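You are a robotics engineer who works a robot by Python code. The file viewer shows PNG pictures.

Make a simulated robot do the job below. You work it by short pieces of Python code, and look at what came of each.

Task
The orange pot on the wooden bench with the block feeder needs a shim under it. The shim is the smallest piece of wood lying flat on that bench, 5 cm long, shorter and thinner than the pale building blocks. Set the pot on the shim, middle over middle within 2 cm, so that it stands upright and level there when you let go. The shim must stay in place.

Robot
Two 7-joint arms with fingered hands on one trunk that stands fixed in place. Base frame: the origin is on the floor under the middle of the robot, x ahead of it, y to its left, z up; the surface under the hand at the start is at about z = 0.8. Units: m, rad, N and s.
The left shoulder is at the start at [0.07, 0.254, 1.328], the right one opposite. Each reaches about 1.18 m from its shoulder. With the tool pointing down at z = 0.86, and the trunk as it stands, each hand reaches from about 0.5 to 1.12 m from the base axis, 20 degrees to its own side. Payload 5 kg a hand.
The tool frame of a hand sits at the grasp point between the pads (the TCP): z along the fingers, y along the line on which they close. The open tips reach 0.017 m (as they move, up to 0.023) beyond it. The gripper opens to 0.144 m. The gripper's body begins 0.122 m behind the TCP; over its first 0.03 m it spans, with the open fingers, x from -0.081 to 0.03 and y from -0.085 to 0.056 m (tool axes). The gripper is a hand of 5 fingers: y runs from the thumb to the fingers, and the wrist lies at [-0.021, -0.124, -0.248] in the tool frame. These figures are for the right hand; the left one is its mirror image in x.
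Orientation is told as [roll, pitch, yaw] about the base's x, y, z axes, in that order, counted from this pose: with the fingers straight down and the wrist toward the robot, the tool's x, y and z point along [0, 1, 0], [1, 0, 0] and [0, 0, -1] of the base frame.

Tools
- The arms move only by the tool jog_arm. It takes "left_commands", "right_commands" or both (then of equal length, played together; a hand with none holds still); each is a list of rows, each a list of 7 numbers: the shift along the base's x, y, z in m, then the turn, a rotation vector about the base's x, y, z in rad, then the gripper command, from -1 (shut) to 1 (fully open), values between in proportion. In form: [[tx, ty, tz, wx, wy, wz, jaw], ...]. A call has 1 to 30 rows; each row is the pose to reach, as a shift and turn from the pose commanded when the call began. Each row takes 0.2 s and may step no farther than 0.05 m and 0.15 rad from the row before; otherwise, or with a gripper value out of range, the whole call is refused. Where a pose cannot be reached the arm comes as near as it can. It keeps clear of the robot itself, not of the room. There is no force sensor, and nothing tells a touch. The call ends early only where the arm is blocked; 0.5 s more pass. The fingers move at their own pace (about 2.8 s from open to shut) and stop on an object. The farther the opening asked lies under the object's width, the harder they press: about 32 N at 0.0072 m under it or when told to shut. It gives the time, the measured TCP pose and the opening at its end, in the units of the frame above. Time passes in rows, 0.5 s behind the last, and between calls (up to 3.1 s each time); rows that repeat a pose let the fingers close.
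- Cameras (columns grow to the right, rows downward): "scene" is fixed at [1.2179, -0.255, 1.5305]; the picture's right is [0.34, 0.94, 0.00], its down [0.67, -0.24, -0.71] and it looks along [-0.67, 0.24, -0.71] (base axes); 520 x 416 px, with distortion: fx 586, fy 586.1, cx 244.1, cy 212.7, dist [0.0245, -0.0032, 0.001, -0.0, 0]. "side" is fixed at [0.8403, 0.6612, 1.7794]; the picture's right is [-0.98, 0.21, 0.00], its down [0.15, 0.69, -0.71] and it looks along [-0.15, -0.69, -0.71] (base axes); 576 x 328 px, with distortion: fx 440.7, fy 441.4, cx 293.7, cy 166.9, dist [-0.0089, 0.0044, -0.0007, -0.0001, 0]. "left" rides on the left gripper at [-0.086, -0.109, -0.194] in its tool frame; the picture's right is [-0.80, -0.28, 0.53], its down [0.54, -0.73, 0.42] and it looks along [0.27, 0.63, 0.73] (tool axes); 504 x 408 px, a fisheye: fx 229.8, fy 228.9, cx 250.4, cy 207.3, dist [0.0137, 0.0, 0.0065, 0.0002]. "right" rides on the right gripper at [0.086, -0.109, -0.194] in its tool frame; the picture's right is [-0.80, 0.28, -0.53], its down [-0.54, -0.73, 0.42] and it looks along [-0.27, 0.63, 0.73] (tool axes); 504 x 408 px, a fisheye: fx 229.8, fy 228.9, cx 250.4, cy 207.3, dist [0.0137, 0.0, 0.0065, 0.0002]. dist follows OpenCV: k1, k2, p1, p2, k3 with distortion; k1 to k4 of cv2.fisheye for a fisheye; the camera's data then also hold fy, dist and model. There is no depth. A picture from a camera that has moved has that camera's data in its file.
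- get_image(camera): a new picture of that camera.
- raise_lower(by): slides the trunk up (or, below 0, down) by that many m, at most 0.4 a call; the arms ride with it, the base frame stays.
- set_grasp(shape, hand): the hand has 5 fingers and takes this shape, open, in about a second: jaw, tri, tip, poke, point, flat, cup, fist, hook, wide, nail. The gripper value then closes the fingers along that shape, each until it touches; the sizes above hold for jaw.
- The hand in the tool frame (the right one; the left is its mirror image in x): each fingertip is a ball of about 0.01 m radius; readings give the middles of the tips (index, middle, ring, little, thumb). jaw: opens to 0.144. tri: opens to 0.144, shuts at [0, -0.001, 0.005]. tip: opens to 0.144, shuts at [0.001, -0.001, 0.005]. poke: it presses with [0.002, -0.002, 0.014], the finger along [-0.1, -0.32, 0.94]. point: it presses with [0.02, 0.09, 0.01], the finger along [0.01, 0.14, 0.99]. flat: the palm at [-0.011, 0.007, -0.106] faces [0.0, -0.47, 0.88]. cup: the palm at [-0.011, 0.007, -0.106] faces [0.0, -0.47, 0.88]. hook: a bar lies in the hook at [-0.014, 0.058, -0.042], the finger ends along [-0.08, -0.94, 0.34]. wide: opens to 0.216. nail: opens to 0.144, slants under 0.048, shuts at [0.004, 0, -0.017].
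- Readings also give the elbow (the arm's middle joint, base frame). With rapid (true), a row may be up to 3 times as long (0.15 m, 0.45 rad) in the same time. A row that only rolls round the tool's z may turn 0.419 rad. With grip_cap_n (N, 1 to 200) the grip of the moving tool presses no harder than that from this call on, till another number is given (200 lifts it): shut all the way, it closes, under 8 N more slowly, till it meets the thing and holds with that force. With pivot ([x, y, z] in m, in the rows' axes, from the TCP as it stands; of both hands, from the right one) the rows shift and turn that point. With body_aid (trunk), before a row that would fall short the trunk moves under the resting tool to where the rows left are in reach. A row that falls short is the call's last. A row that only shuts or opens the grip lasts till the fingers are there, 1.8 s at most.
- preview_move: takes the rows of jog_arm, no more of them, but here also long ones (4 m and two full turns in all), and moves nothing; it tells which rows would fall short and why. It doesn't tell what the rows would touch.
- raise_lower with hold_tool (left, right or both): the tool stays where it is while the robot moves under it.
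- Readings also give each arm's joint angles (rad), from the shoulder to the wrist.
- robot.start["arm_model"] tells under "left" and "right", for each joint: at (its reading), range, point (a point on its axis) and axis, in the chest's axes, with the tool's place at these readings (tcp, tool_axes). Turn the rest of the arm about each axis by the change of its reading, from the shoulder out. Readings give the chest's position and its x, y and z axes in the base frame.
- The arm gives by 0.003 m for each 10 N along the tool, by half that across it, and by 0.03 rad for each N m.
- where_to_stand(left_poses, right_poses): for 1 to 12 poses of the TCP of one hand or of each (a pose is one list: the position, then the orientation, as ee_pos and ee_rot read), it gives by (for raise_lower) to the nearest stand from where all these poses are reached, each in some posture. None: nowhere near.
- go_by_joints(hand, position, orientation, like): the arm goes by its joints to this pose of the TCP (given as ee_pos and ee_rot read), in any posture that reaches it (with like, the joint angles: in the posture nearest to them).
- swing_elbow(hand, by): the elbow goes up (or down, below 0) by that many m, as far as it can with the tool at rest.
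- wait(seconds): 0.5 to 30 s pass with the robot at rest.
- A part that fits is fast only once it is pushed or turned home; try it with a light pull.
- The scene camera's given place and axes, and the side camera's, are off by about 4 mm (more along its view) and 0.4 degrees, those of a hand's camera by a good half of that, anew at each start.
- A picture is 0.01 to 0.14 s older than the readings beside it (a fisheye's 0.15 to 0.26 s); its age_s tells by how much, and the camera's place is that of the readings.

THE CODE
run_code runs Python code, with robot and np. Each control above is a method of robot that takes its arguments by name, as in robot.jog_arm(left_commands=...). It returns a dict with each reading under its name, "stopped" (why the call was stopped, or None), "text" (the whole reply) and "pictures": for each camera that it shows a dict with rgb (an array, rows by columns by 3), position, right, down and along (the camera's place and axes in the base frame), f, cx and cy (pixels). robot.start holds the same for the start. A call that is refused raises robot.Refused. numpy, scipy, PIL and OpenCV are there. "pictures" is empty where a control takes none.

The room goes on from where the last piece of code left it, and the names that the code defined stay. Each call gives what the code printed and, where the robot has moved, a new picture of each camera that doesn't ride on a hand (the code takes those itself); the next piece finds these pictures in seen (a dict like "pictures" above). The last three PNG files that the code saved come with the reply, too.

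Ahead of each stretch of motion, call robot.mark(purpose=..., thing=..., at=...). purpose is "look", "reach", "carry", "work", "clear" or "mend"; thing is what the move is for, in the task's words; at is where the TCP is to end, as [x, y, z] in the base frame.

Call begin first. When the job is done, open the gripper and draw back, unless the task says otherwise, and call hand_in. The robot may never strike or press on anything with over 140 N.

Request:
begin()

```text
The code runs in /workdir/runs/start0.
t: 0.0
left_ee_pos: [0.6327, 0.194, 1.0702]
left_ee_rot: [0.002, 0.001, 0.002]
left_gripper_width: 0.1437
left_shape: jaw
left_fingertips: [[-0.0089, 0.0807, 0.0048], [0.0161, 0.0816, 0.0053], [0.0394, 0.083, -0.0006], [0.0609, 0.0801, -0.0262], [-0.0007, -0.0831, 0.0024]]
left_joint angles: [0.942, 0.845, -0.857, 2.295, 0.768, -1.728, 1.082]
left_elbow: [0.3507, 0.5831, 1.1528]
right_ee_pos: [0.6946, -0.46, 1.0109]
right_ee_rot: [0.0, 0.003, 0.002]
right_gripper_width: 0.1437
right_shape: jaw
right_fingertips: [[0.0089, 0.081, 0.0052], [-0.0163, 0.0819, 0.0058], [-0.0393, 0.083, 0.0009], [-0.061, 0.0797, -0.0258], [0.0004, -0.0831, 0.0028]]
right_joint angles: [0.754, 1.297, -0.777, 1.995, -2.145, 1.122, -2.461]
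right_elbow: [0.1905, -0.6971, 1.2336]
trunk travel left (down, up): [-0.425, 0.515]
chest position: [0.0065, -0.0022, 1.3274]
chest axes: [[1.0, 0.0, -0.0047], [0.0, 1.0, 0.001], [0.0047, -0.001, 1.0]]
at 0 s; pictures: scene, side
```

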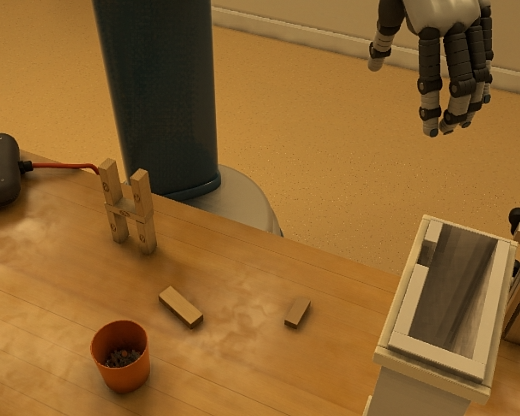

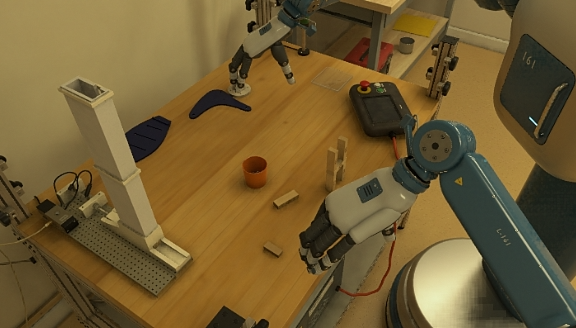

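```python
import numpy as np, cv2, pickle
from PIL import Image
print(robot.start.keys())
P={}
for c in ['scene','side','left','right']:
    r=robot.get_image(camera=c)
    p=r['pictures'][c]; P[c]=p
    print(c,{k:v for k,v in p.items() if k!='rgb'})
    Image.fromarray(p['rgb']).save(f'{c}0.png')
def crop(p,box,s,name):
    im=Image.fromarray(p['rgb']).crop(box); im=im.resize((im.width*s,im.height*s),Image.BICUBIC); im.save(name)
crop(P['scene'],(70,250,340,410),5,'a.png')
crop(P['side'],(225,125,365,270),7,'b.png')
Image.fromarray(np.hstack([P['left']['rgb'],P['right']['rgb']])).resize((2016,816),Image.BICUBIC).save('c.png')
print(robot.start['arm_model'])
```

```text
dict_keys(['stopped', 'text', 't', 'left_ee_pos', 'left_ee_rot', 'left_gripper_width', 'left_shape', 'left_fingertips', 'left_joint angles', 'left_elbow', 'right_ee_pos', 'right_ee_rot', 'right_gripper_width', 'right_shape', 'right_fingertips', 'right_joint angles', 'right_elbow', 'trunk travel left (down, up)', 'chest position', 'chest axes', 'pictures', 'arm_model'])
scene {'position': array([ 1.2179, -0.255 ,  1.5305]), 'right': array([0.3353, 0.9421, 0.    ]), 'down': array([ 0.6669, -0.2373, -0.7064]), 'along': array([-0.6655,  0.2368, -0.7078]), 'f': 586.0, 'cx': 244.1, 'cy': 212.7, 'fy': 586.1, 'dist': array([ 0.0245, -0.0032,  0.001 , -0.    ,  0.    ]), 'model': 'radial', 'age_s': 0.04}
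side {'position': array([0.8403, 0.6612, 1.7794]), 'right': array([-0.977 ,  0.2131,  0.    ]), 'down': array([ 0.1503,  0.6894, -0.7086]), 'along': array([-0.151 , -0.6923, -0.7056]), 'f': 440.7, 'cx': 293.7, 'cy': 166.9, 'fy': 441.4, 'dist': array([-0.0089,  0.0044, -0.0007, -0.0001,  0.    ]), 'model': 'radial', 'age_s': 0.09}
left {'position': array([0.5242, 0.1089, 1.263 ]), 'right': array([-0.2851, -0.7952, -0.5352]), 'down': array([-0.725 ,  0.5441, -0.4223]), 'along': array([ 0.627 ,  0.2676, -0.7316]), 'f': 229.8, 'cx': 250.4, 'cy': 207.3, 'fy': 228.9, 'dist': array([0.0137, 0.    , 0.0065, 0.0002]), 'model': 'fisheye', 'age_s': 0.21}
right {'position': array([ 0.5863, -0.3732,  1.2042]), 'right': array([ 0.285 , -0.7954,  0.5349]), 'down': array([-0.7245, -0.5442, -0.423 ]), 'along': array([ 0.6275, -0.267 , -0.7314]), 'f': 229.8, 'cx': 250.4, 'cy': 207.3, 'fy': 228.9, 'dist': array([0.0137, 0.    , 0.0065, 0.0002]), 'model': 'fisheye', 'age_s': 0.23}
{'left': {'at': [0.94195, 0.84439, -0.85765, 2.29493, 0.76847, -1.72857, 1.08123], 'range': [[-1.15192, 2.96706], [-0.40143, 2.56563], [-2.56563, 2.56563], [0.03491, 2.51327], [-2.86234, 2.86234], [-2.00713, 2.00713], [-3.00197, 3.00197]], 'point': [[0.0637, 0.173, 0.0006], [0.0637, 0.2551, 0.0005], [0.1394, 0.36, -0.0541], [0.3455, 0.5871, -0.1744], [0.417, 0.4747, -0.1236], [0.4972, 0.2187, -0.0037], [0.5307, 0.2187, -0.0473]], 'axis': [[0.0, -1.0, 0.001], [0.5843, 0.0008, 0.8115], [-0.539, -0.7472, 0.3888], [-0.0451, -0.4354, -0.8991], [-0.273, 0.8711, -0.4082], [-0.7003, -0.4708, -0.5366], [-0.6085, 0.0008, 0.7935]], 'slides': [False, False, False, False, False, False, False], 'tcp': [0.6236, 0.1972, -0.2508], 'tool_axes': [[-0.0001, 1.0, -0.001], [1.0, 0.0001, 0.0084], [0.0084, -0.001, -1.0]]}, 'right': {'at':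 [0.75416, 1.29678, -0.77615, 1.99421, -2.14518, 1.12294, -2.46057], 'range': [[-1.15192, 2.96706], [-0.40143, 2.56563], [-2.56563, 2.56563], [0.03491, 2.51327], [-2.86234, 2.86234], [-2.00713, 2.00713], [-3.00197, 3.00197]], 'point': [[0.0637, -0.1703, 0.0009], [0.0637, -0.2524, 0.001], [0.0898, -0.3876, -0.0264], [0.1854, -0.6963, -0.0904], [0.3187, -0.6459, -0.0853], [0.5592, -0.4789, -0.0613], [0.5926, -0.479, -0.105]], 'axis': [[0.0, -1.0, 0.001], [-0.7256, -0.0007, -0.6881], [0.1862, -0.9629, -0.1953], [0.0355, -0.1921, 0.9807], [0.8187, 0.5684, 0.0817], [-0.5004, 0.776, -0.3839], [0.6083, -0.0004, -0.7937]], 'slides': [False, False, False, False, False, False, False], 'tcp': [0.6855, -0.4578, -0.3086], 'tool_axes': [[-0.0009, 1.0, -0.0012], [1.0, 0.0009, 0.0081], [0.0081, -0.0012, -1.0]]}}
at 0 s; pictures: right0.png, a.png, b.png
```

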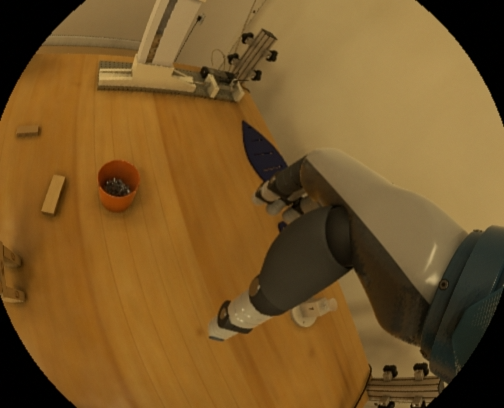

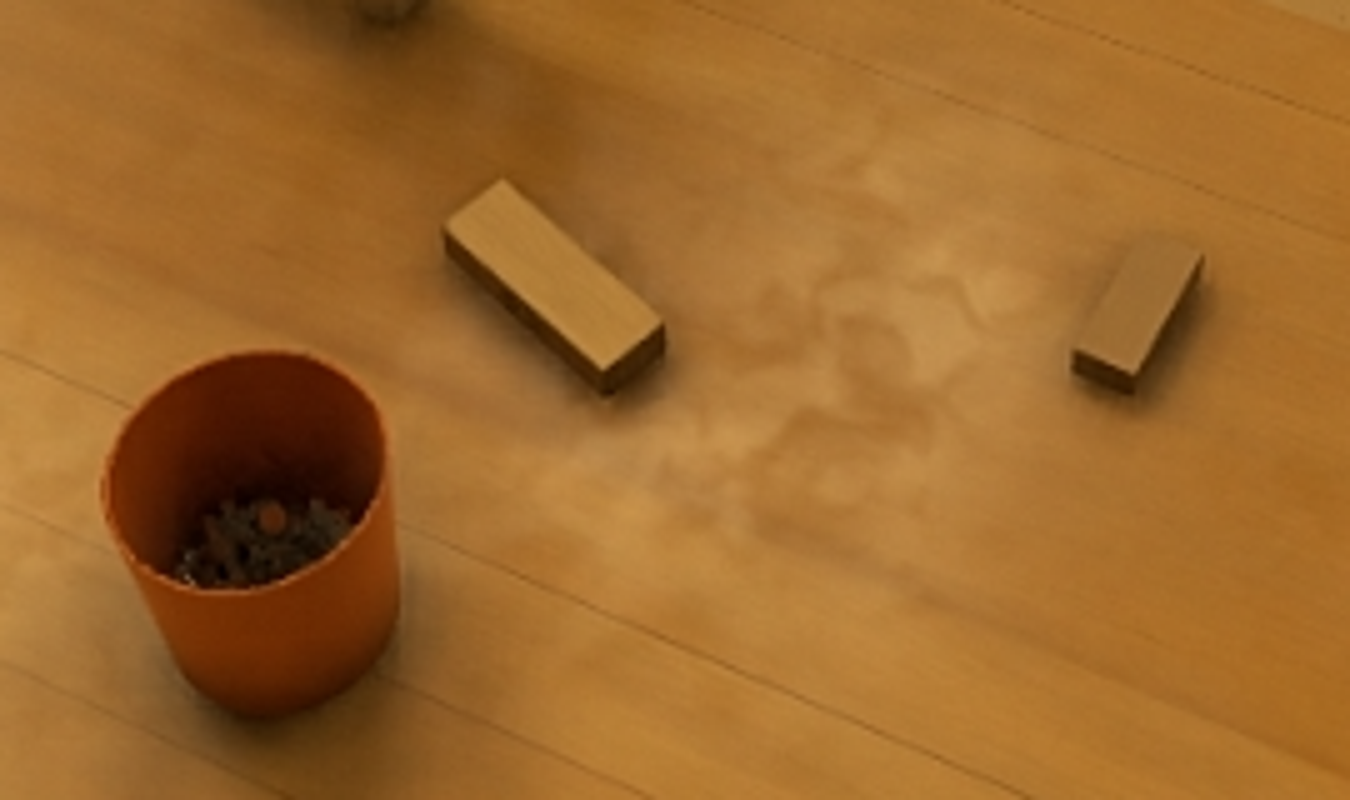

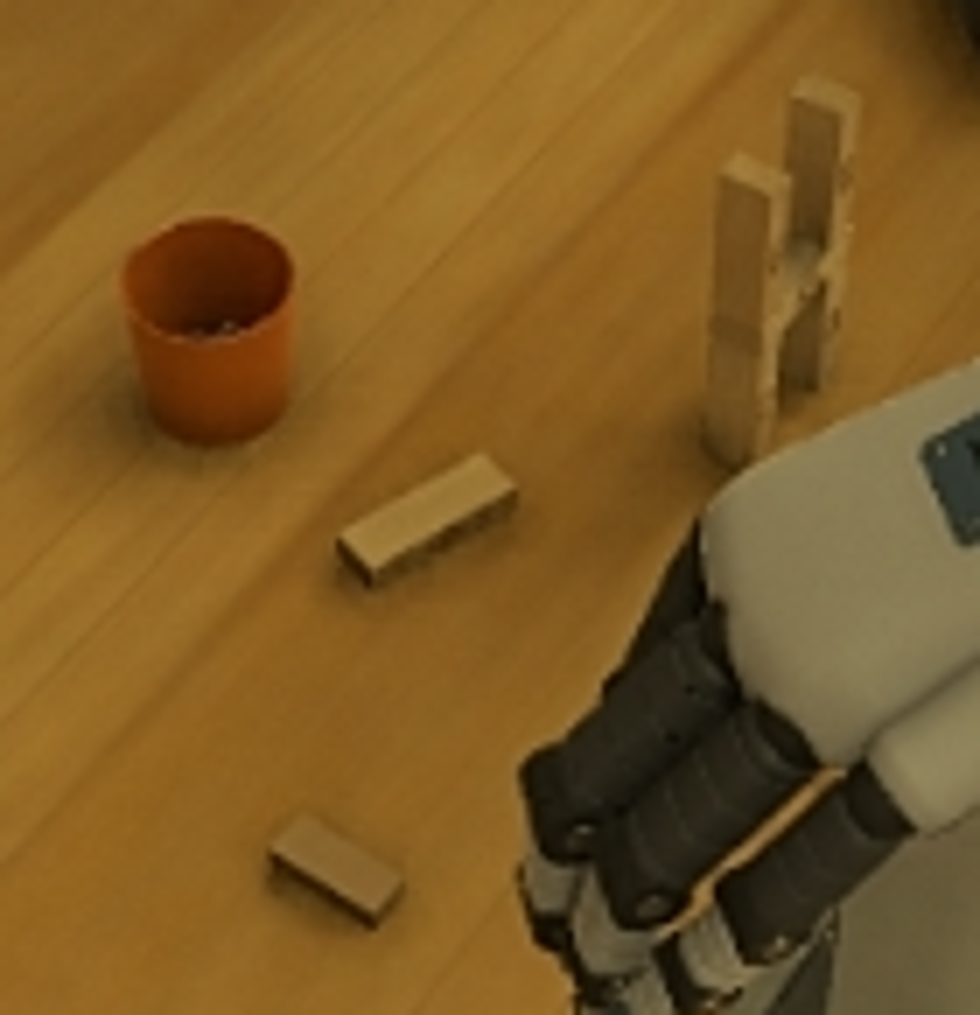

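View /workdir/runs/start0/c.png

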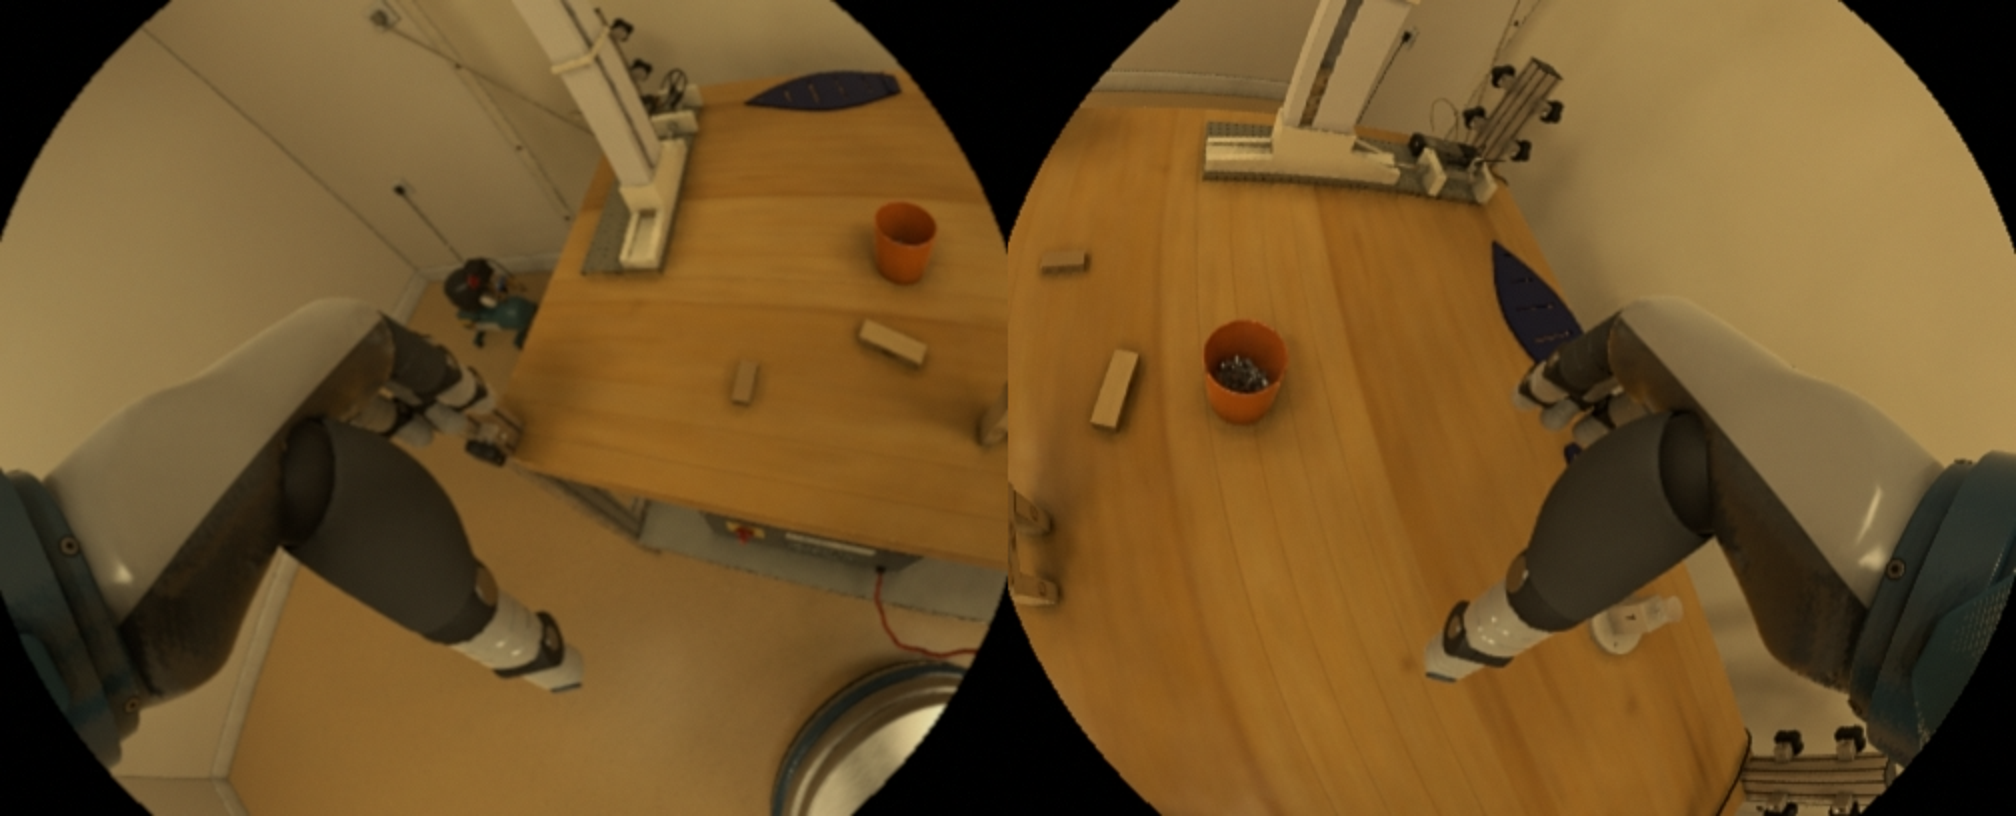

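```python
from scipy.optimize import least_squares
from scipy.spatial.transform import Rotation as Rot
def KM(p): return np.array([[p['f'],0,p['cx']],[0,p.get('fy',p['f']),p['cy']],[0,0,1.]])
def RM(p):
    M=np.array([p['right'],p['down'],p['along']]); u,s,v=np.linalg.svd(M); return u@v
def ray(p,uv):
    a=np.array(uv,float).reshape(-1,1,2)
    if p['model']=='fisheye': n=cv2.fisheye.undistortPoints(a,KM(p),np.array(p['dist']))
    else: n=cv2.undistortPoints(a,KM(p),np.array(p['dist']))
    n=n.reshape(-1,2); d=np.c_[n,np.ones(len(n))]@RM(p)
    return d/np.linalg.norm(d,axis=1,keepdims=True)
def proj(p,X):
    X=np.array(X,float).reshape(-1,3); C=(X-p['position'])@RM(p).T
    if p['model']=='fisheye':
        r=np.hypot(C[:,0],C[:,1]); th=np.arctan2(r,C[:,2]); k=p['dist']
        td=th*(1+k[0]*th**2+k[1]*th**4+k[2]*th**6+k[3]*th**8)
        return np.c_[p['f']*td*C[:,0]/r+p['cx'],p['fy']*td*C[:,1]/r+p['cy']]
    return cv2.projectPoints(C.reshape(-1,1,3),np.zeros(3),np.zeros(3),KM(p),np.array(p['dist']))[0].reshape(-1,2)
def onz(p,uv,z):
    d=ray(p,uv); t=(z-p['position'][2])/d[:,2]; return p['position']+d*t[:,None]
def tri(obs):
    A=np.zeros((3,3));b=np.zeros(3)
    for p,uv in obs:
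        d=ray(p,uv)[0];M=np.eye(3)-np.outer(d,d);A+=M;b+=M@p['position']
    X=np.linalg.solve(A,b); return X,[np.round(proj(p,X)[0]-uv,1) for p,uv in obs]
def A(x,y): return np.array([70+x/5-.5,250+y/5-.5])
def B(x,y): return np.array([225+x/7-.5,125+y/7-.5])
np.set_printoptions(precision=4,suppress=True)
sc,sd=P['scene'],P['side']
for n,a,b in [('shim +x -y',(1073,349),(305,813)),('shim +x +y',(1135,374),(270,851)),('shim -x +y',(1204,253),(374,908)),
 ('blk',(444,225),(483,453)),('blk',(503,178),(519,487)),('blk',(665,322),(370,570)),('blk',(603,372),(337,537)),('rim',(245,471),(208,279))]:
    print(n,*tri([(sc,A(*a)),(sd,B(*b))]))
crop(P['scene'],(275,285,325,335),16,'a.png')
crop(P['left'],(350,165,400,215),16,'b.png')
crop(P['right'],(5,110,55,160),16,'c.png')
```

```text
shim +x -y [ 0.7619 -0.0326  0.8058] [array([-1.8, -1.9]), array([-1.,  1.])]
shim +x +y [ 0.7772 -0.0186  0.8061] [array([-1.4, -1.5]), array([-0.8,  0.8])]
shim -x +y [0.7446 0.0172 0.8086] [array([-1.8, -1.9]), array([-1.1,  1.1])]
blk [ 0.6561 -0.1973  0.8075] [array([-1.6, -1.9]), array([-0.8,  1. ])]
blk [ 0.6451 -0.1756  0.8075] [array([-1.4, -1.7]), array([-0.7,  0.9])]
blk [ 0.7148 -0.1438  0.8087] [array([-1.4, -1.6]), array([-0.7,  0.8])]
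blk [ 0.7245 -0.1657  0.8069] [array([-1.4, -1.6]), array([-0.7,  0.8])]
rim [ 0.7592 -0.2702  0.8624] [array([-1.9, -2.2]), array([-0.8,  1. ])]
at 0 s; pictures: a.png, b.png, c.png
```

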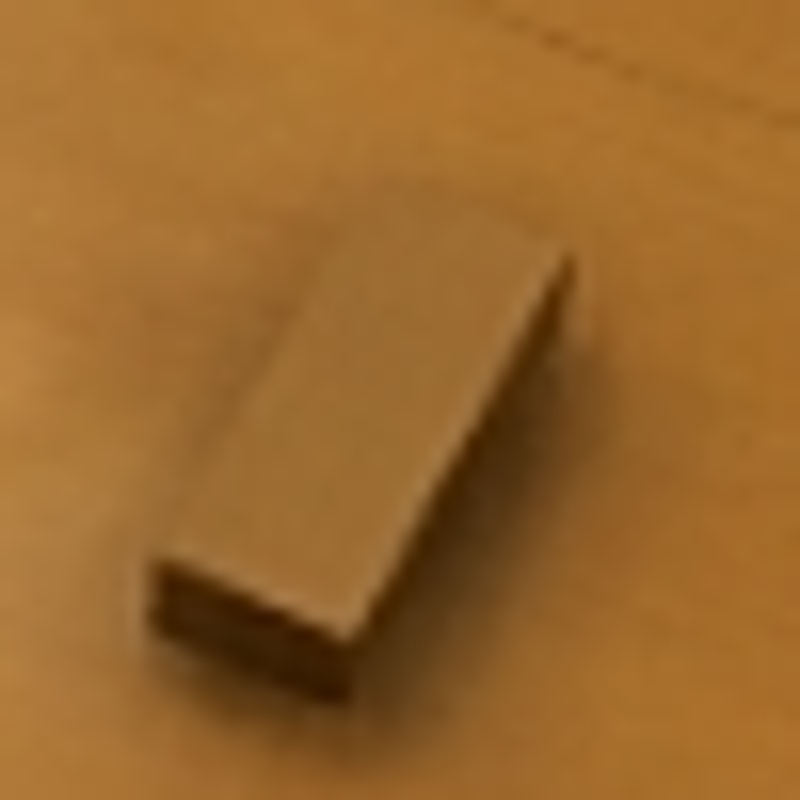

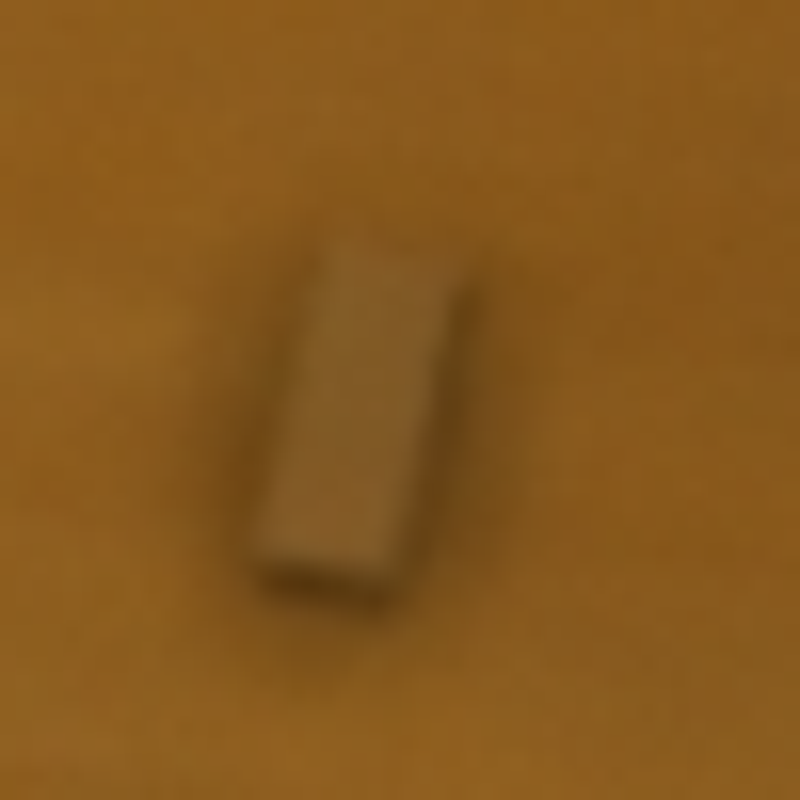

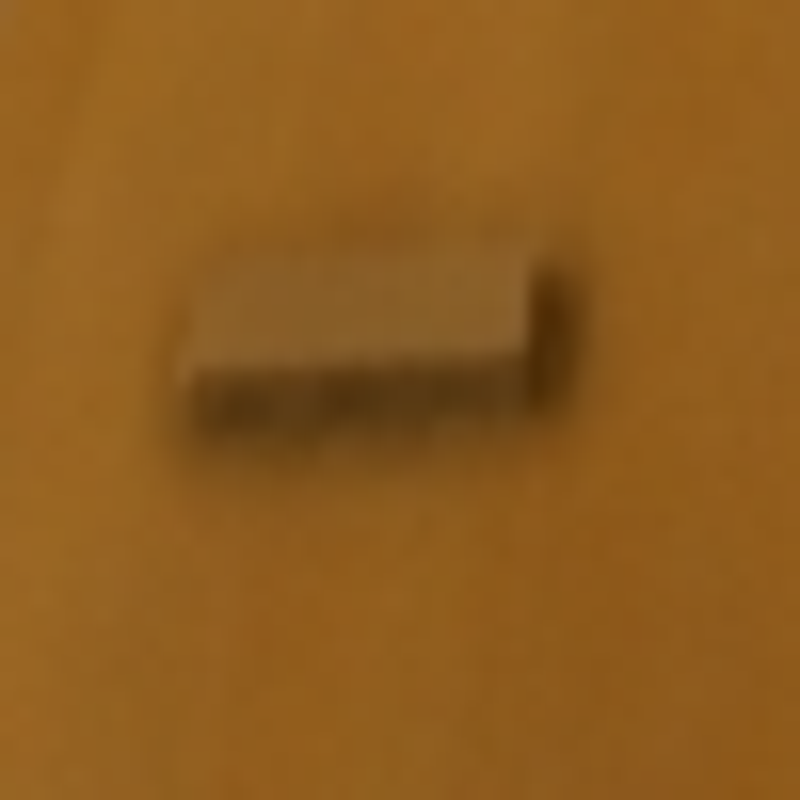

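```python
crop(P['left'],(420,90,484,194),10,'a.png')
crop(P['right'],(30,150,150,225),10,'b.png')
crop(P['scene'],(80,312,164,400),11,'c.png')
```

```text
at 0 s; pictures: a.png, b.png, c.png
```

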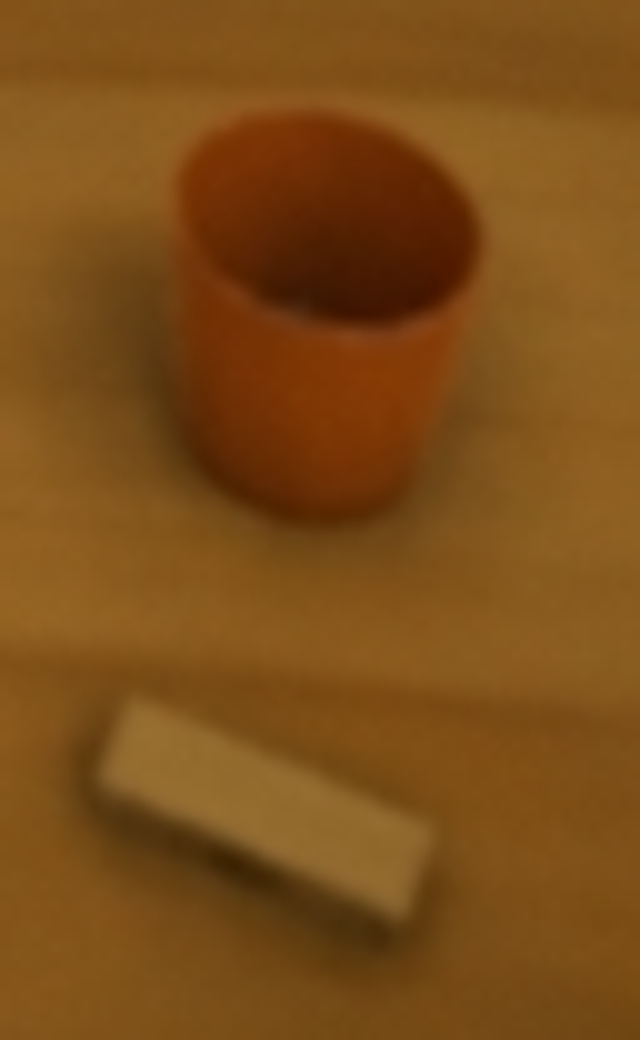

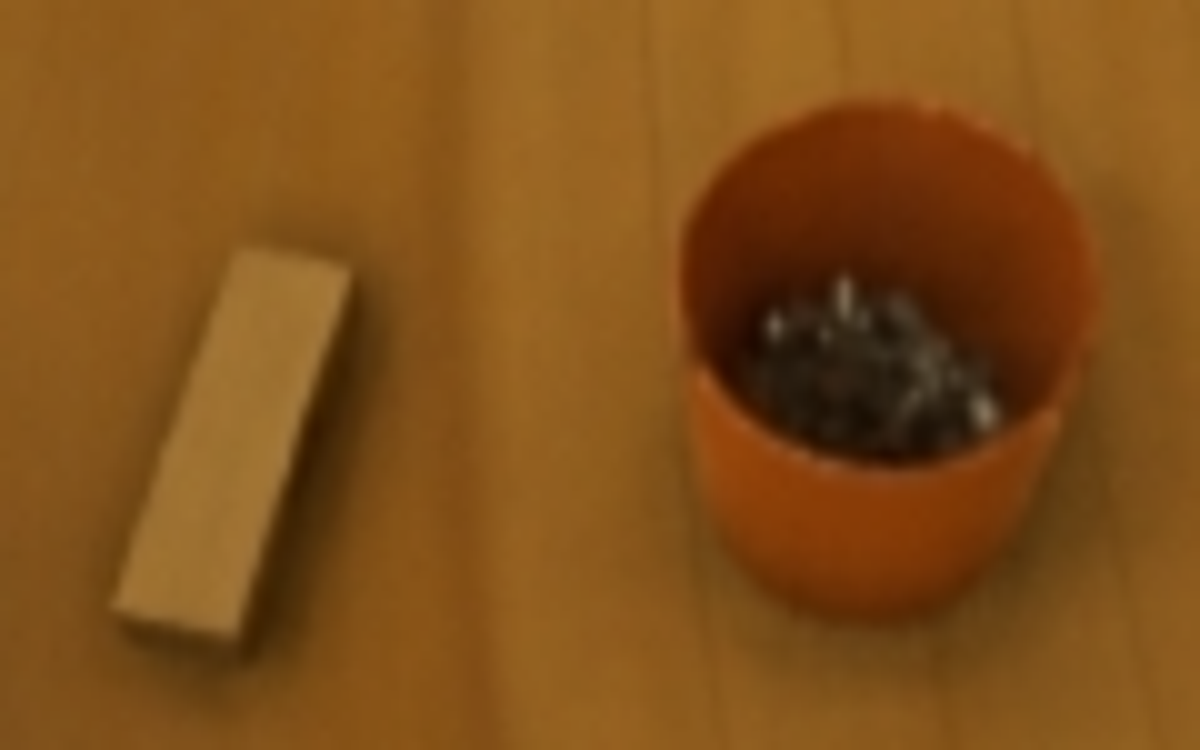

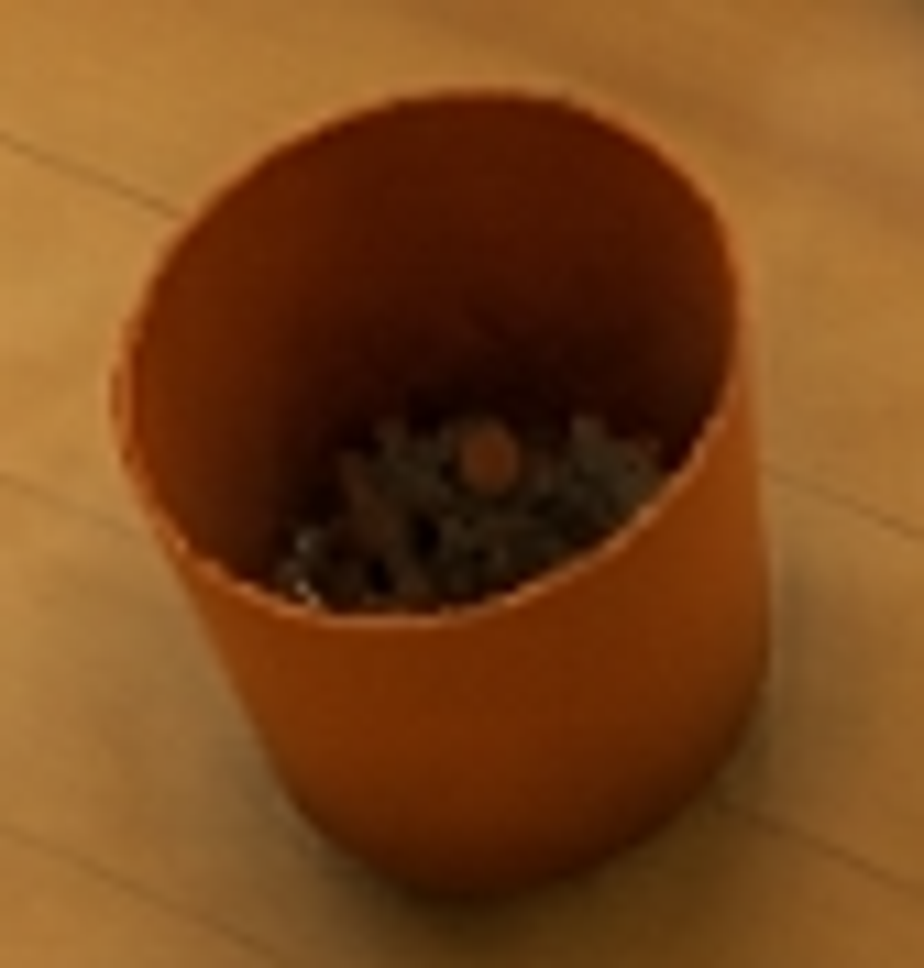

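```python
def C(o,s): return lambda x,y: np.array([o[0]+x/s-.5,o[1]+y/s-.5])
sS=C((275,285),16); lS=C((350,165),16); rS=C((5,110),16); lP=C((420,90),10); rP=C((30,150),10); sP=C((80,312),11)
# box corners: (a,b,top)  a along the length, b across
def corner(q,zt,a,b,t):
    x,y,yaw,L,W,H=q; u=np.array([np.cos(yaw),np.sin(yaw)]); v=np.array([-u[1],u[0]])
    xy=np.array([x,y])+a*L/2*u+b*W/2*v; return np.r_[xy,zt+t*H]
# shim: u ~ (+x,-y), v ~ (+x,+y)
shim_obs=[('scene',(1,-1,1),sS(153,553),.5),('scene',(1,1,1),sS(352,642),.5),('scene',(-1,1,1),sS(578,245),.5),('scene',(1,-1,0),sS(150,628),.6),('scene',(1,1,0),sS(345,710),.6),
('side',(1,-1,1),B(305,813),.7),('side',(1,1,1),B(268,851),.6),('side',(-1,1,1),B(374,908),.6),('side',(-1,-1,1),B(405,872),.8),('side',(-1,1,0),B(374,930),.8),
('left',(-1,1,1),lS(255,552),.6),('left',(-1,-1,1),lS(390,572),.7),('left',(1,-1,1),lS(465,258),.8),('left',(1,1,1),lS(335,238),1),
('right',(-1,-1,1),rS(185,372),.6),('right',(1,-1,1),rS(526,348),.6),('right',(1,1,1),rS(532,255),.8)]
# block: u ~ (+x,+y), v ~ (-x,+y)
blk_obs=[('scene',(-1,-1,1),A(444,225),.5),('scene',(-1,1,1),A(503,178),.5),('scene',(1,1,1),A(665,322),.5),('scene',(1,-1,1),A(603,372),.5),('scene',(1,-1,0),A(606,397),.6),('scene',(1,1,0),A(665,352),.7),
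('side',(-1,-1,1),B(483,453),.6),('side',(-1,1,1),B(519,487),.6),('side',(1,1,1),B(370,570),.6),('side',(1,-1,1),B(337,537),.6),
('left',(1,-1,1),lP(135,695),.6),('left',(1,1,1),lP(95,780),.6),('left',(-1,1,1),lP(405,922),.6),('left',(-1,-1,1),lP(438,828),.6),
('right',(1,1,1),rP(240,245),.6),('right',(1,-1,1),rP(353,268),.6),('right',(-1,-1,1),rP(238,640),.6),('right',(-1,1,1),rP(112,606),.6)]
rim_obs={'scene':[sP(*a) for a in [(490,87),(300,145),(180,230),(118,390),(180,545),(280,605),(390,622),(520,598),(640,520),(725,400),(742,290),(680,160)]],
'side':[B(*a) for a in [(210,217),(150,235),(122,283),(150,328),(205,342),(265,322),(295,272),(265,230)]],
'left':[lP(*a) for a in [(300,105),(210,135),(175,200),(225,290),(300,325),(370,335),(450,305),(485,240),(430,155)]],
'right':[rP(*a) for a in [(880,97),(760,140),(680,260),(705,375),(790,455),(890,478),(1000,450),(1075,380),(1103,280),(1030,150)]]}
bot_obs={'scene':[sP(*a) for a in [(310,830),(380,880),(470,900),(580,875),(690,800),(755,720)]],
'side':[B(*a) for a in [(160,425),(212,446),(265,430)]],
'left':[lP(*a) for a in [(200,465),(250,505),(320,525),(385,508)]],
'right':[rP(*a) for a in [(740,575),(800,615),(870,628),(950,603)]]}
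cams=['scene','side','left','right']
def adj(p,e):
    q=dict(p); Rr=Rot.from_rotvec(e[3:]).as_matrix(); M=RM(p)@Rr.T
    q['position']=p['position']+e[:3]; q['right'],q['down'],q['along']=M; return q
def circ_res(p,uv,c,R):
    X=onz(p,uv,c[2]); d=X[:,:2]-c[:2]; n=d/np.linalg.norm(d,axis=1,keepdims=True)
    Y=np.c_[c[:2]+R*n,np.full(len(n),c[2])]; T=np.c_[-n[:,1],n[:,0],np.zeros(len(n))]
    y=proj(p,Y); t=proj(p,Y+1e-4*T)-y; t/=np.linalg.norm(t,axis=1,keepdims=True)
    e=np.array(uv)-y; return e[:,0]*t[:,1]-e[:,1]*t[:,0]
def res(x):
    zt=x[0]; s=x[1:7]; b=x[7:13]; pt=x[13:18]; E=x[18:].reshape(4,6)
    Q={c:adj(P[c],E[i]) for i,c in enumerate(cams)}; r=[]
    for q,ob in((s,shim_obs),(b,blk_obs)):
        for c,k,uv,sg in ob: r+=list((proj(Q[c],corner(q,zt,*k))[0]-uv)/sg)
    for c in cams:
        r+=list(circ_res(Q[c],rim_obs[c],np.r_[pt[:2],zt+pt[2]],pt[3])/.6)
        r+=list(circ_res(Q[c],bot_obs[c],np.r_[pt[:2],zt],pt[4])/.8)
    for i,c in enumerate(cams):
        k=1 if i<2 else .6
        r+=list(E[i,:3]/(.003*k))+list(E[i,3:]/(np.radians(.28)*k))
    return np.array(r)
x0=np.r_[.797,.753,-.008,-.83,.05,.02,.01,.685,-.17,.43,.075,.025,.015,.76,-.27,.07,.035,.03,np.zeros(24)]
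S=least_squares(res,x0,x_scale=.001); x=S.x; sd_=np.sqrt(np.diag(np.linalg.inv(S.jac.T@S.jac)))
print('cost',2*S.cost,len(S.fun)); print('zt',x[0],sd_[0]); print('shim',x[1:7],sd_[1:7]); print('blk',x[7:13]); print('pot',x[13:18],sd_[13:18]); print(x[18:].reshape(4,6))
E0=x[18:].reshape(4,6).copy(); X0=x.copy()
Q={c:adj(P[c],E0[i]) for i,c in enumerate(cams)}
print('tower',tri([(Q['scene'],(108,162)),(Q['side'],B(825,92))]),tri([(Q['scene'],(139,173)),(Q['side'],B(752,172))]))
print('feeder top', tri([(Q['scene'],(425,215)),(Q['side'],(113,92))]),tri([(Q['scene'],(374,353)),(Q['side'],(81,76))]))
```

```text
cost 36.0230635244588 150
zt 0.7967555143559921 0.00260677589289416
shim [ 0.7608 -0.0027 -0.8382  0.0496  0.0198  0.0114] [0.0016 0.0016 0.0129 0.0007 0.0006 0.001 ]
blk [ 0.6935 -0.1651  0.4319  0.0747  0.0242  0.0135]
pot [ 0.7674 -0.2632  0.0695  0.0364  0.0325] [0.0016 0.0016 0.0011 0.0002 0.0006]
[[ 0.0005  0.0019 -0.0016  0.0011 -0.0006 -0.0041]
 [ 0.002   0.0015 -0.0003  0.0031 -0.0049  0.0044]
 [ 0.0011 -0.0012 -0.0007 -0.0002 -0.0007  0.0004]
 [-0.0021 -0.      0.0014  0.0017  0.0019  0.0013]]
tower (array([ 0.5193, -0.2158,  0.9638]), [array([-0.1, -0.1]), array([-0. ,  0.1])]) (array([ 0.5597, -0.1777,  0.9635]), [array([0.2, 0.2]), array([ 0.1, -0.1])])
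feeder top (array([ 1.0337, -0.0775,  1.2932]), [array([0.2, 0.2]), array([ 0.1, -0. ])]) (array([ 1.1011, -0.1477,  1.292 ]), [array([-1.7, -1.6]), array([-0.5,  0.3])])
at 0 s; pictures: none, as the robot has not moved
```

```python
st=robot.start
p0=np.array(st['right_ee_pos'])
for yaw in (0.4,0.73):
    rows=[list(np.array(t)-p0)+[0,0,yaw,.6] for t in [(.767,-.263,.93),(.767,-.263,.855),(.767,-.263,.92),(.761,-.003,.92),(.761,-.003,.866),(.761,-.003,.96),(.72,-.08,1.03)]]
    print(yaw,robot.preview_move(right_commands=rows)['text'])
```

```text
0.4 every row is in reach
right fingertips at the last pose, as now bent (base frame): [[0.79, -0.039, 1.026], [0.801, -0.062, 1.025], [0.811, -0.082, 1.031], [0.817, -0.104, 1.057], [0.643, -0.111, 1.028]]
0.73 right hand would fall short: row 1, 2, 3 (row 1: joint 7 at its end (1 is at the shoulder); short by 0.012 m and 0.035 rad; another posture of the arm reaches the last pose; with body_aid the robot looks for a place from which the rows are in reach)
right fingertips at the last pose, as now bent (base frame): [[0.774, -0.018, 1.026], [0.791, -0.036, 1.025], [0.807, -0.052, 1.031], [0.82, -0.071, 1.057], [0.658, -0.134, 1.028]]
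at 0 s; pictures: scene, side
```

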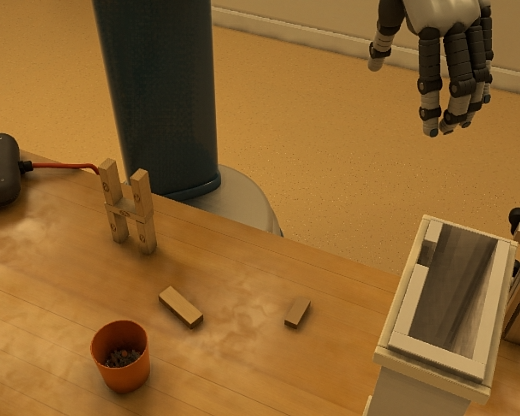

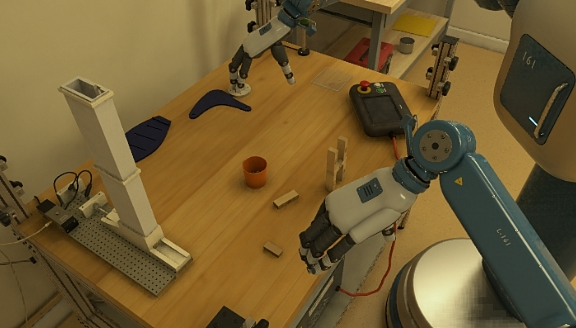

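```python
def show(r,h='right'):
    for k in ['t','stopped',h+'_ee_pos',h+'_ee_rot',h+'_gripper_width',h+'_fingertips',h+'_joint angles',h+'_elbow','chest position']: print(k,r.get(k))
def mj(s): return 10*s**3-15*s**4+6*s**5
def ease(s): return .5-.5*np.cos(np.pi*s)
R0=np.array([[0,1,0],[1,0,0],[0,0,-1.]]).T
def toolR(rpy): return Rot.from_euler('xyz',rpy).as_matrix()@R0
pot=np.array([.7674,-.2632]); yaw1=.3
off=toolR([0,0,yaw1])@np.array([-.002,0,0])
pre=np.r_[pot-off[:2],.915]
robot.mark(purpose='reach',thing='orange pot',at=[float(v) for v in pre])
r=robot.set_grasp(shape='tri',hand='right'); show(r)
cmd=np.array(r['right_ee_pos']); d=pre-cmd
rows=[];N=10
for i in range(1,N+1):
    s=ease(i/N); sz=s**2
    rows.append([d[0]*s,d[1]*s,d[2]*sz,0,0,yaw1*s,1-.45*s])
r=robot.jog_arm(right_commands=rows); show(r); cmd=pre.copy()
P1={c:robot.get_image(camera=c)['pictures'][c] for c in cams}
Image.fromarray(np.hstack([P1['left']['rgb'],P1['right']['rgb']])).resize((2016,816),Image.BICUBIC).save('c.png')
```

```text
t 0.9
stopped None
right_ee_pos [0.6942, -0.4598, 1.011]
right_ee_rot [0.002, 0.003, 0.001]
right_gripper_width 0.1421
right_fingertips [[0.0125, 0.0808, 0.0046], [-0.013, 0.0822, 0.0066], [-0.0361, -0.0112, -0.0738], [-0.0518, -0.0128, -0.0798], [0.0004, -0.0831, 0.0028]]
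right_joint angles [0.754, 1.297, -0.777, 1.995, -2.145, 1.124, -2.459]
right_elbow [0.1905, -0.6971, 1.2336]
chest position [0.0063, -0.0022, 1.3274]
t 4.2
stopped None
right_ee_pos [0.767, -0.2602, 0.9176]
right_ee_rot [0.0, -0.002, 0.302]
right_gripper_width 0.1109
right_fingertips [[0.0123, 0.0661, 0.0052], [-0.0129, 0.0655, 0.0041], [-0.0345, -0.0105, -0.079], [-0.0515, -0.0122, -0.088], [0.0001, -0.067, 0.0046]]
right_joint angles [0.827, 0.881, -0.934, 1.836, -2.313, 1.126, -2.616]
right_elbow [0.321, -0.5976, 1.1272]
chest position [0.0065, -0.0003, 1.3276]
at 4 s; pictures: scene, side
```

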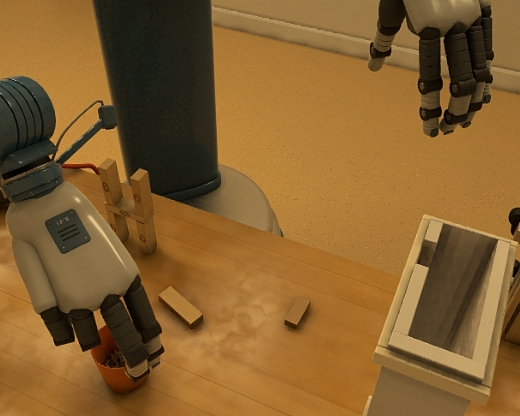

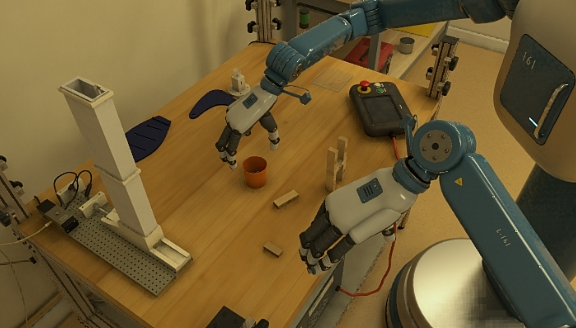

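```python
def adjh(p,c,e):
    # carry the start correction along in the camera's own axes
    M0=RM(P[c]); M=RM(p); T=M.T@M0
    return adj(p,np.r_[T@e[:3],T@e[3:]])
def circle(c,R,n=60):
    a=np.linspace(0,2*np.pi,n); return np.c_[c[0]+R*np.cos(a),c[1]+R*np.sin(a),np.full(n,c[2])]
def overlay(p,box,s,curves,pts,name):
    im=np.array(Image.fromarray(p['rgb']).crop(box).resize(((box[2]-box[0])*s,(box[3]-box[1])*s),Image.BICUBIC))
    im=np.ascontiguousarray((255*(im/255.)**.75).astype(np.uint8))
    f=lambda X:((proj(p,X)+.5-box[:2])*s)
    for cu in curves:
        for u in f(cu): cv2.circle(im,tuple(int(v) for v in u),1,(0,255,255),-1)
    if len(pts):
        for u in f(pts): cv2.circle(im,tuple(int(v) for v in u),4,(0,255,0),-1)
    Image.fromarray(im).save(name)
def tips(r): return np.array(r['right_ee_pos'])+np.array(r['right_fingertips'])@toolR(r['right_ee_rot']).T
def shimpts(q,zt):
    c=[corner(q,zt,a,b,1) for a,b in((1,1),(1,-1),(-1,-1),(-1,1),(1,1))]
    return np.vstack([np.linspace(c[i],c[i+1],8) for i in range(4)])
zt=X0[0]
cur=[circle([*pot,zt+.0695],.0364),circle([*pot,zt],.0325),shimpts(X0[1:7],zt)]
Q1={c:adjh(P1[c],c,E0[i]) for i,c in enumerate(cams)}
overlay(Q1['right'],(0,100,340,400),4,cur,tips(r),'a.png')
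overlay(Q1['left'],(340,40,500,220),6,cur,tips(r),'b.png')
overlay(Q1['side'],(205,105,315,205),8,cur,tips(r),'c.png')
print(P1['right']['position'])
```

```text
[ 0.638  -0.2099  1.1105]
at 4 s; pictures: a.png, b.png, c.png
```

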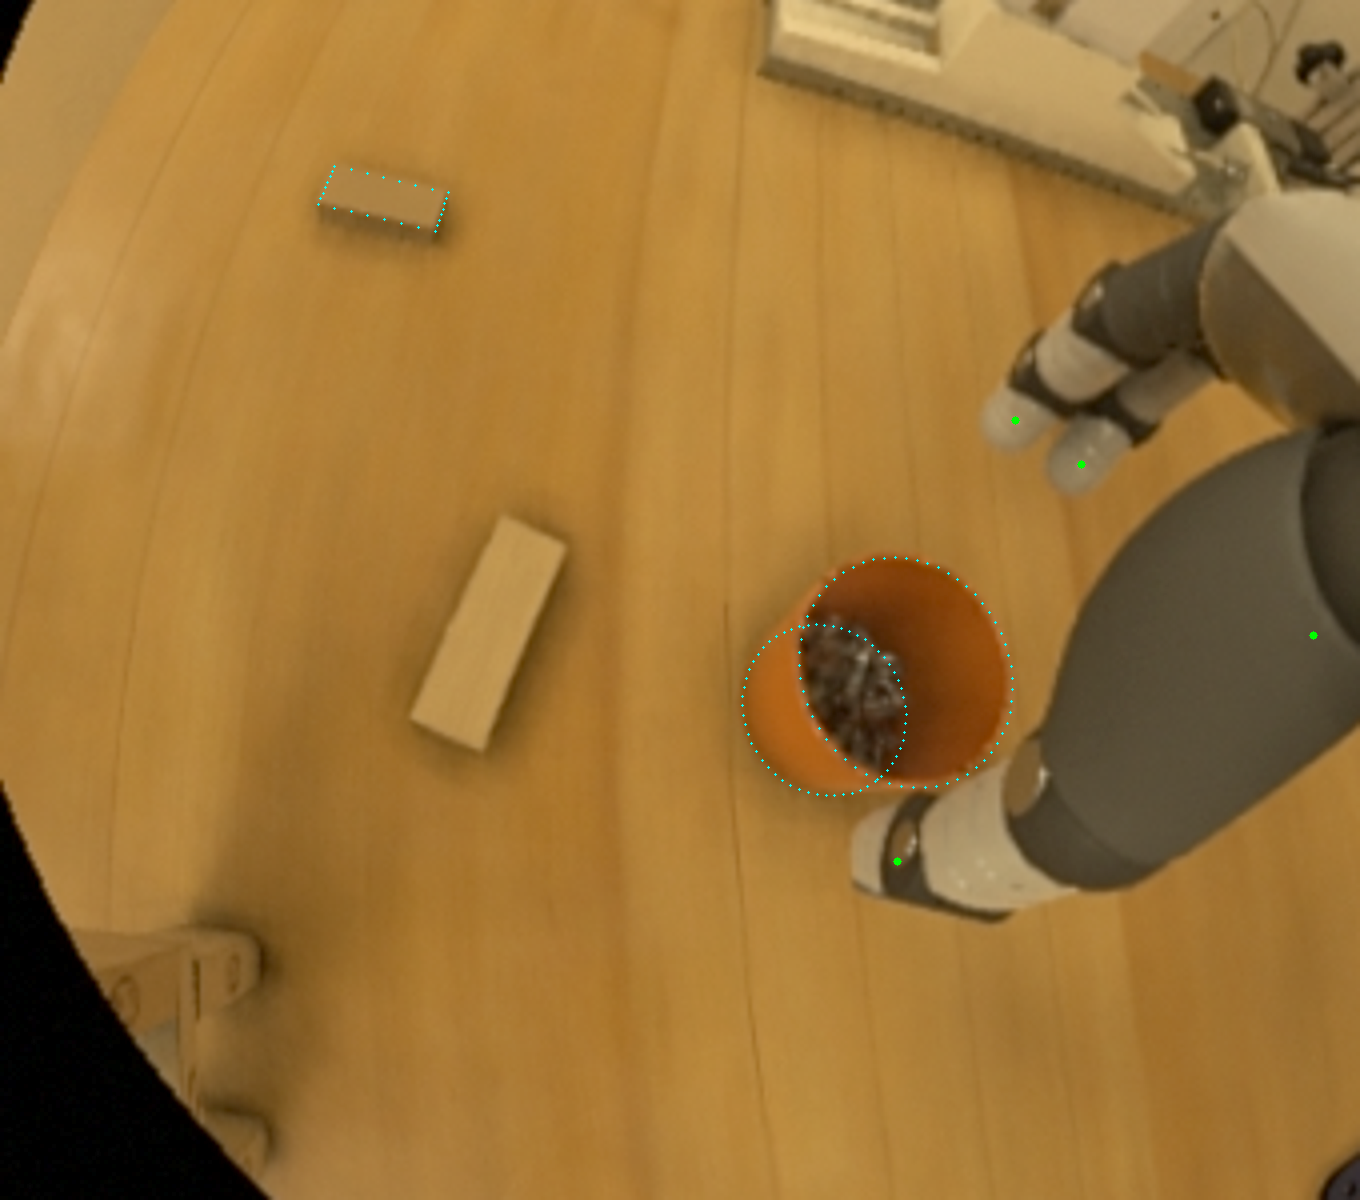

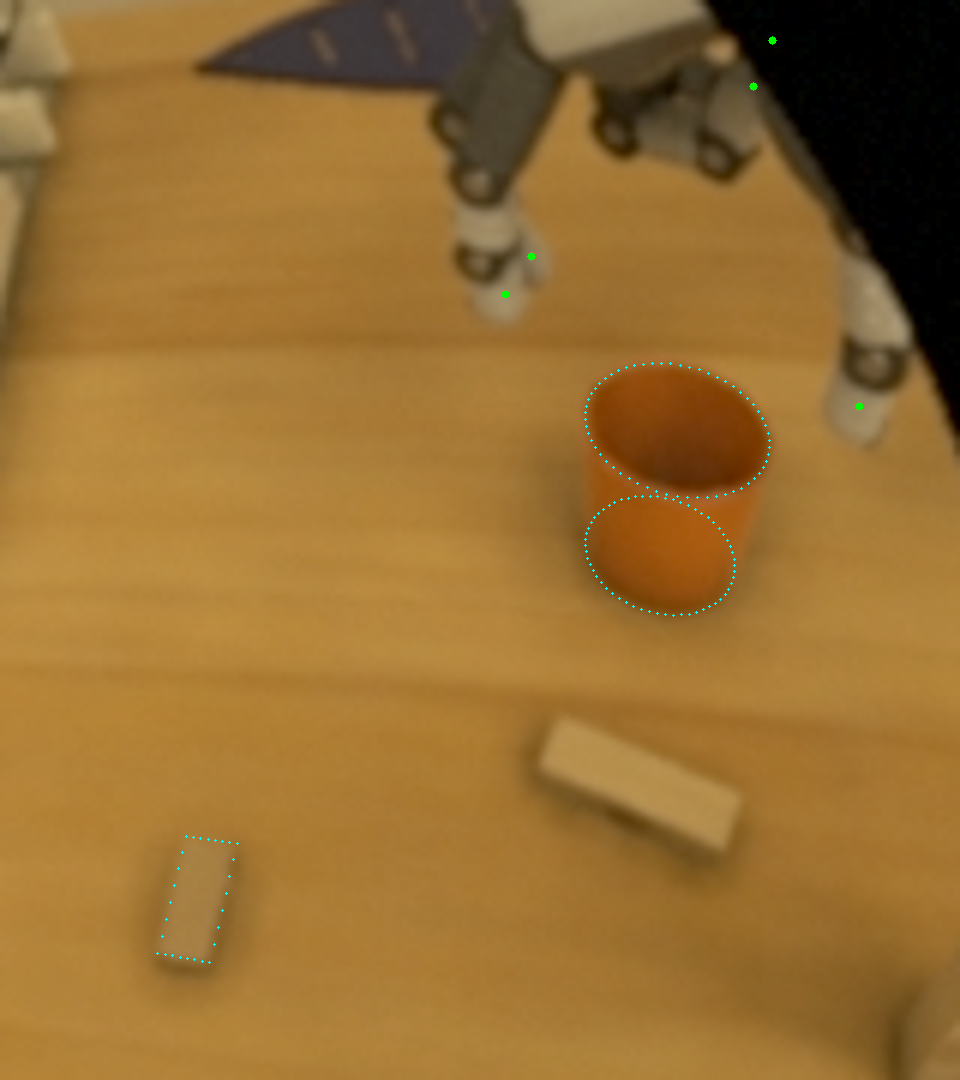

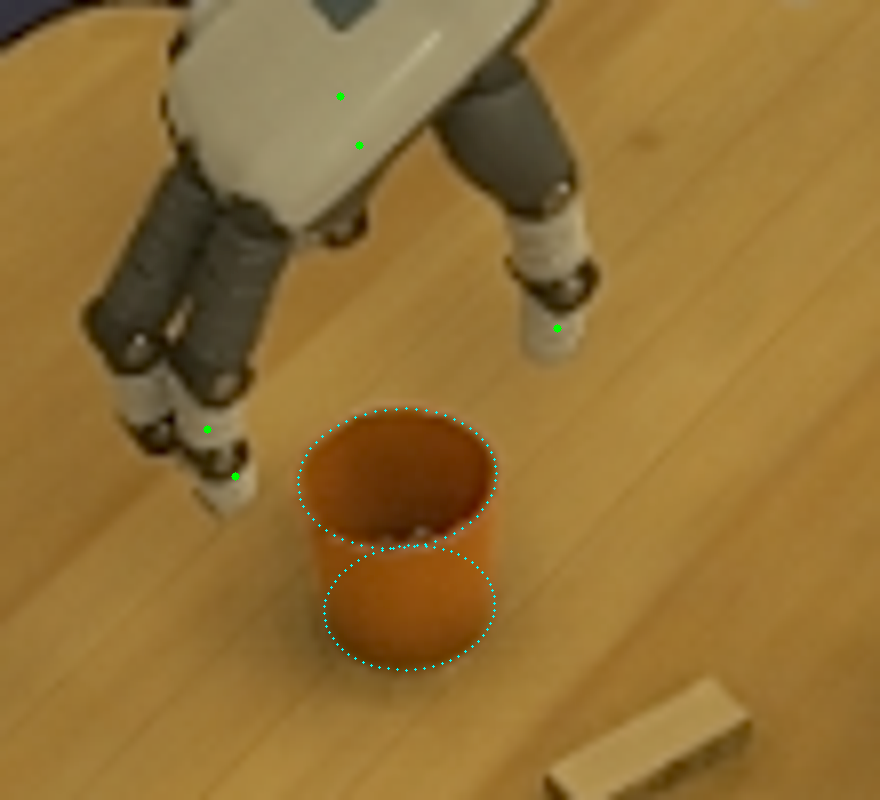

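```python
r=robot.get_image(camera='right'); show(r)
now=np.array(r['right_ee_pos'])
g=np.r_[pot,.848]
d=g-(now+cmd)/2
robot.mark(purpose='reach',thing='orange pot',at=[float(v) for v in g])
rows=[];N=6
for i in range(1,N+1):
    s=ease(i/N); sx=min(1,2*s)
    rows.append([d[0]*sx,d[1]*sx,d[2]*s,0,0,0,.55-.27*s])
rows+= [[*d,0,0,0,-1]]
r=robot.jog_arm(right_commands=rows,grip_cap_n=14); show(r); cmd=cmd+d
P2={c:robot.get_image(camera=c)['pictures'][c] for c in cams}
r=robot.get_image(camera='right'); show(r); r2=r
Q2={c:adjh(P2[c],c,E0[i]) for i,c in enumerate(cams)}
overlay(Q2['right'],(140,170,340,340),6,cur,tips(r),'a.png')
overlay(Q2['left'],(400,60,500,170),8,cur,tips(r),'b.png')
overlay(Q2['side'],(205,105,315,205),8,cur,tips(r),'c.png')
```

```text
t None
stopped None
right_ee_pos None
right_ee_rot None
right_gripper_width None
right_fingertips None
right_joint angles None
right_elbow None
chest position None
Traceback (most recent call last):
  File "code8", line 3, in <module>
    now=np.array(r['right_ee_pos'])
                 ~^^^^^^^^^^^^^^^^
KeyError: 'right_ee_pos'
at 4 s; pictures: none, as the robot has not moved
```

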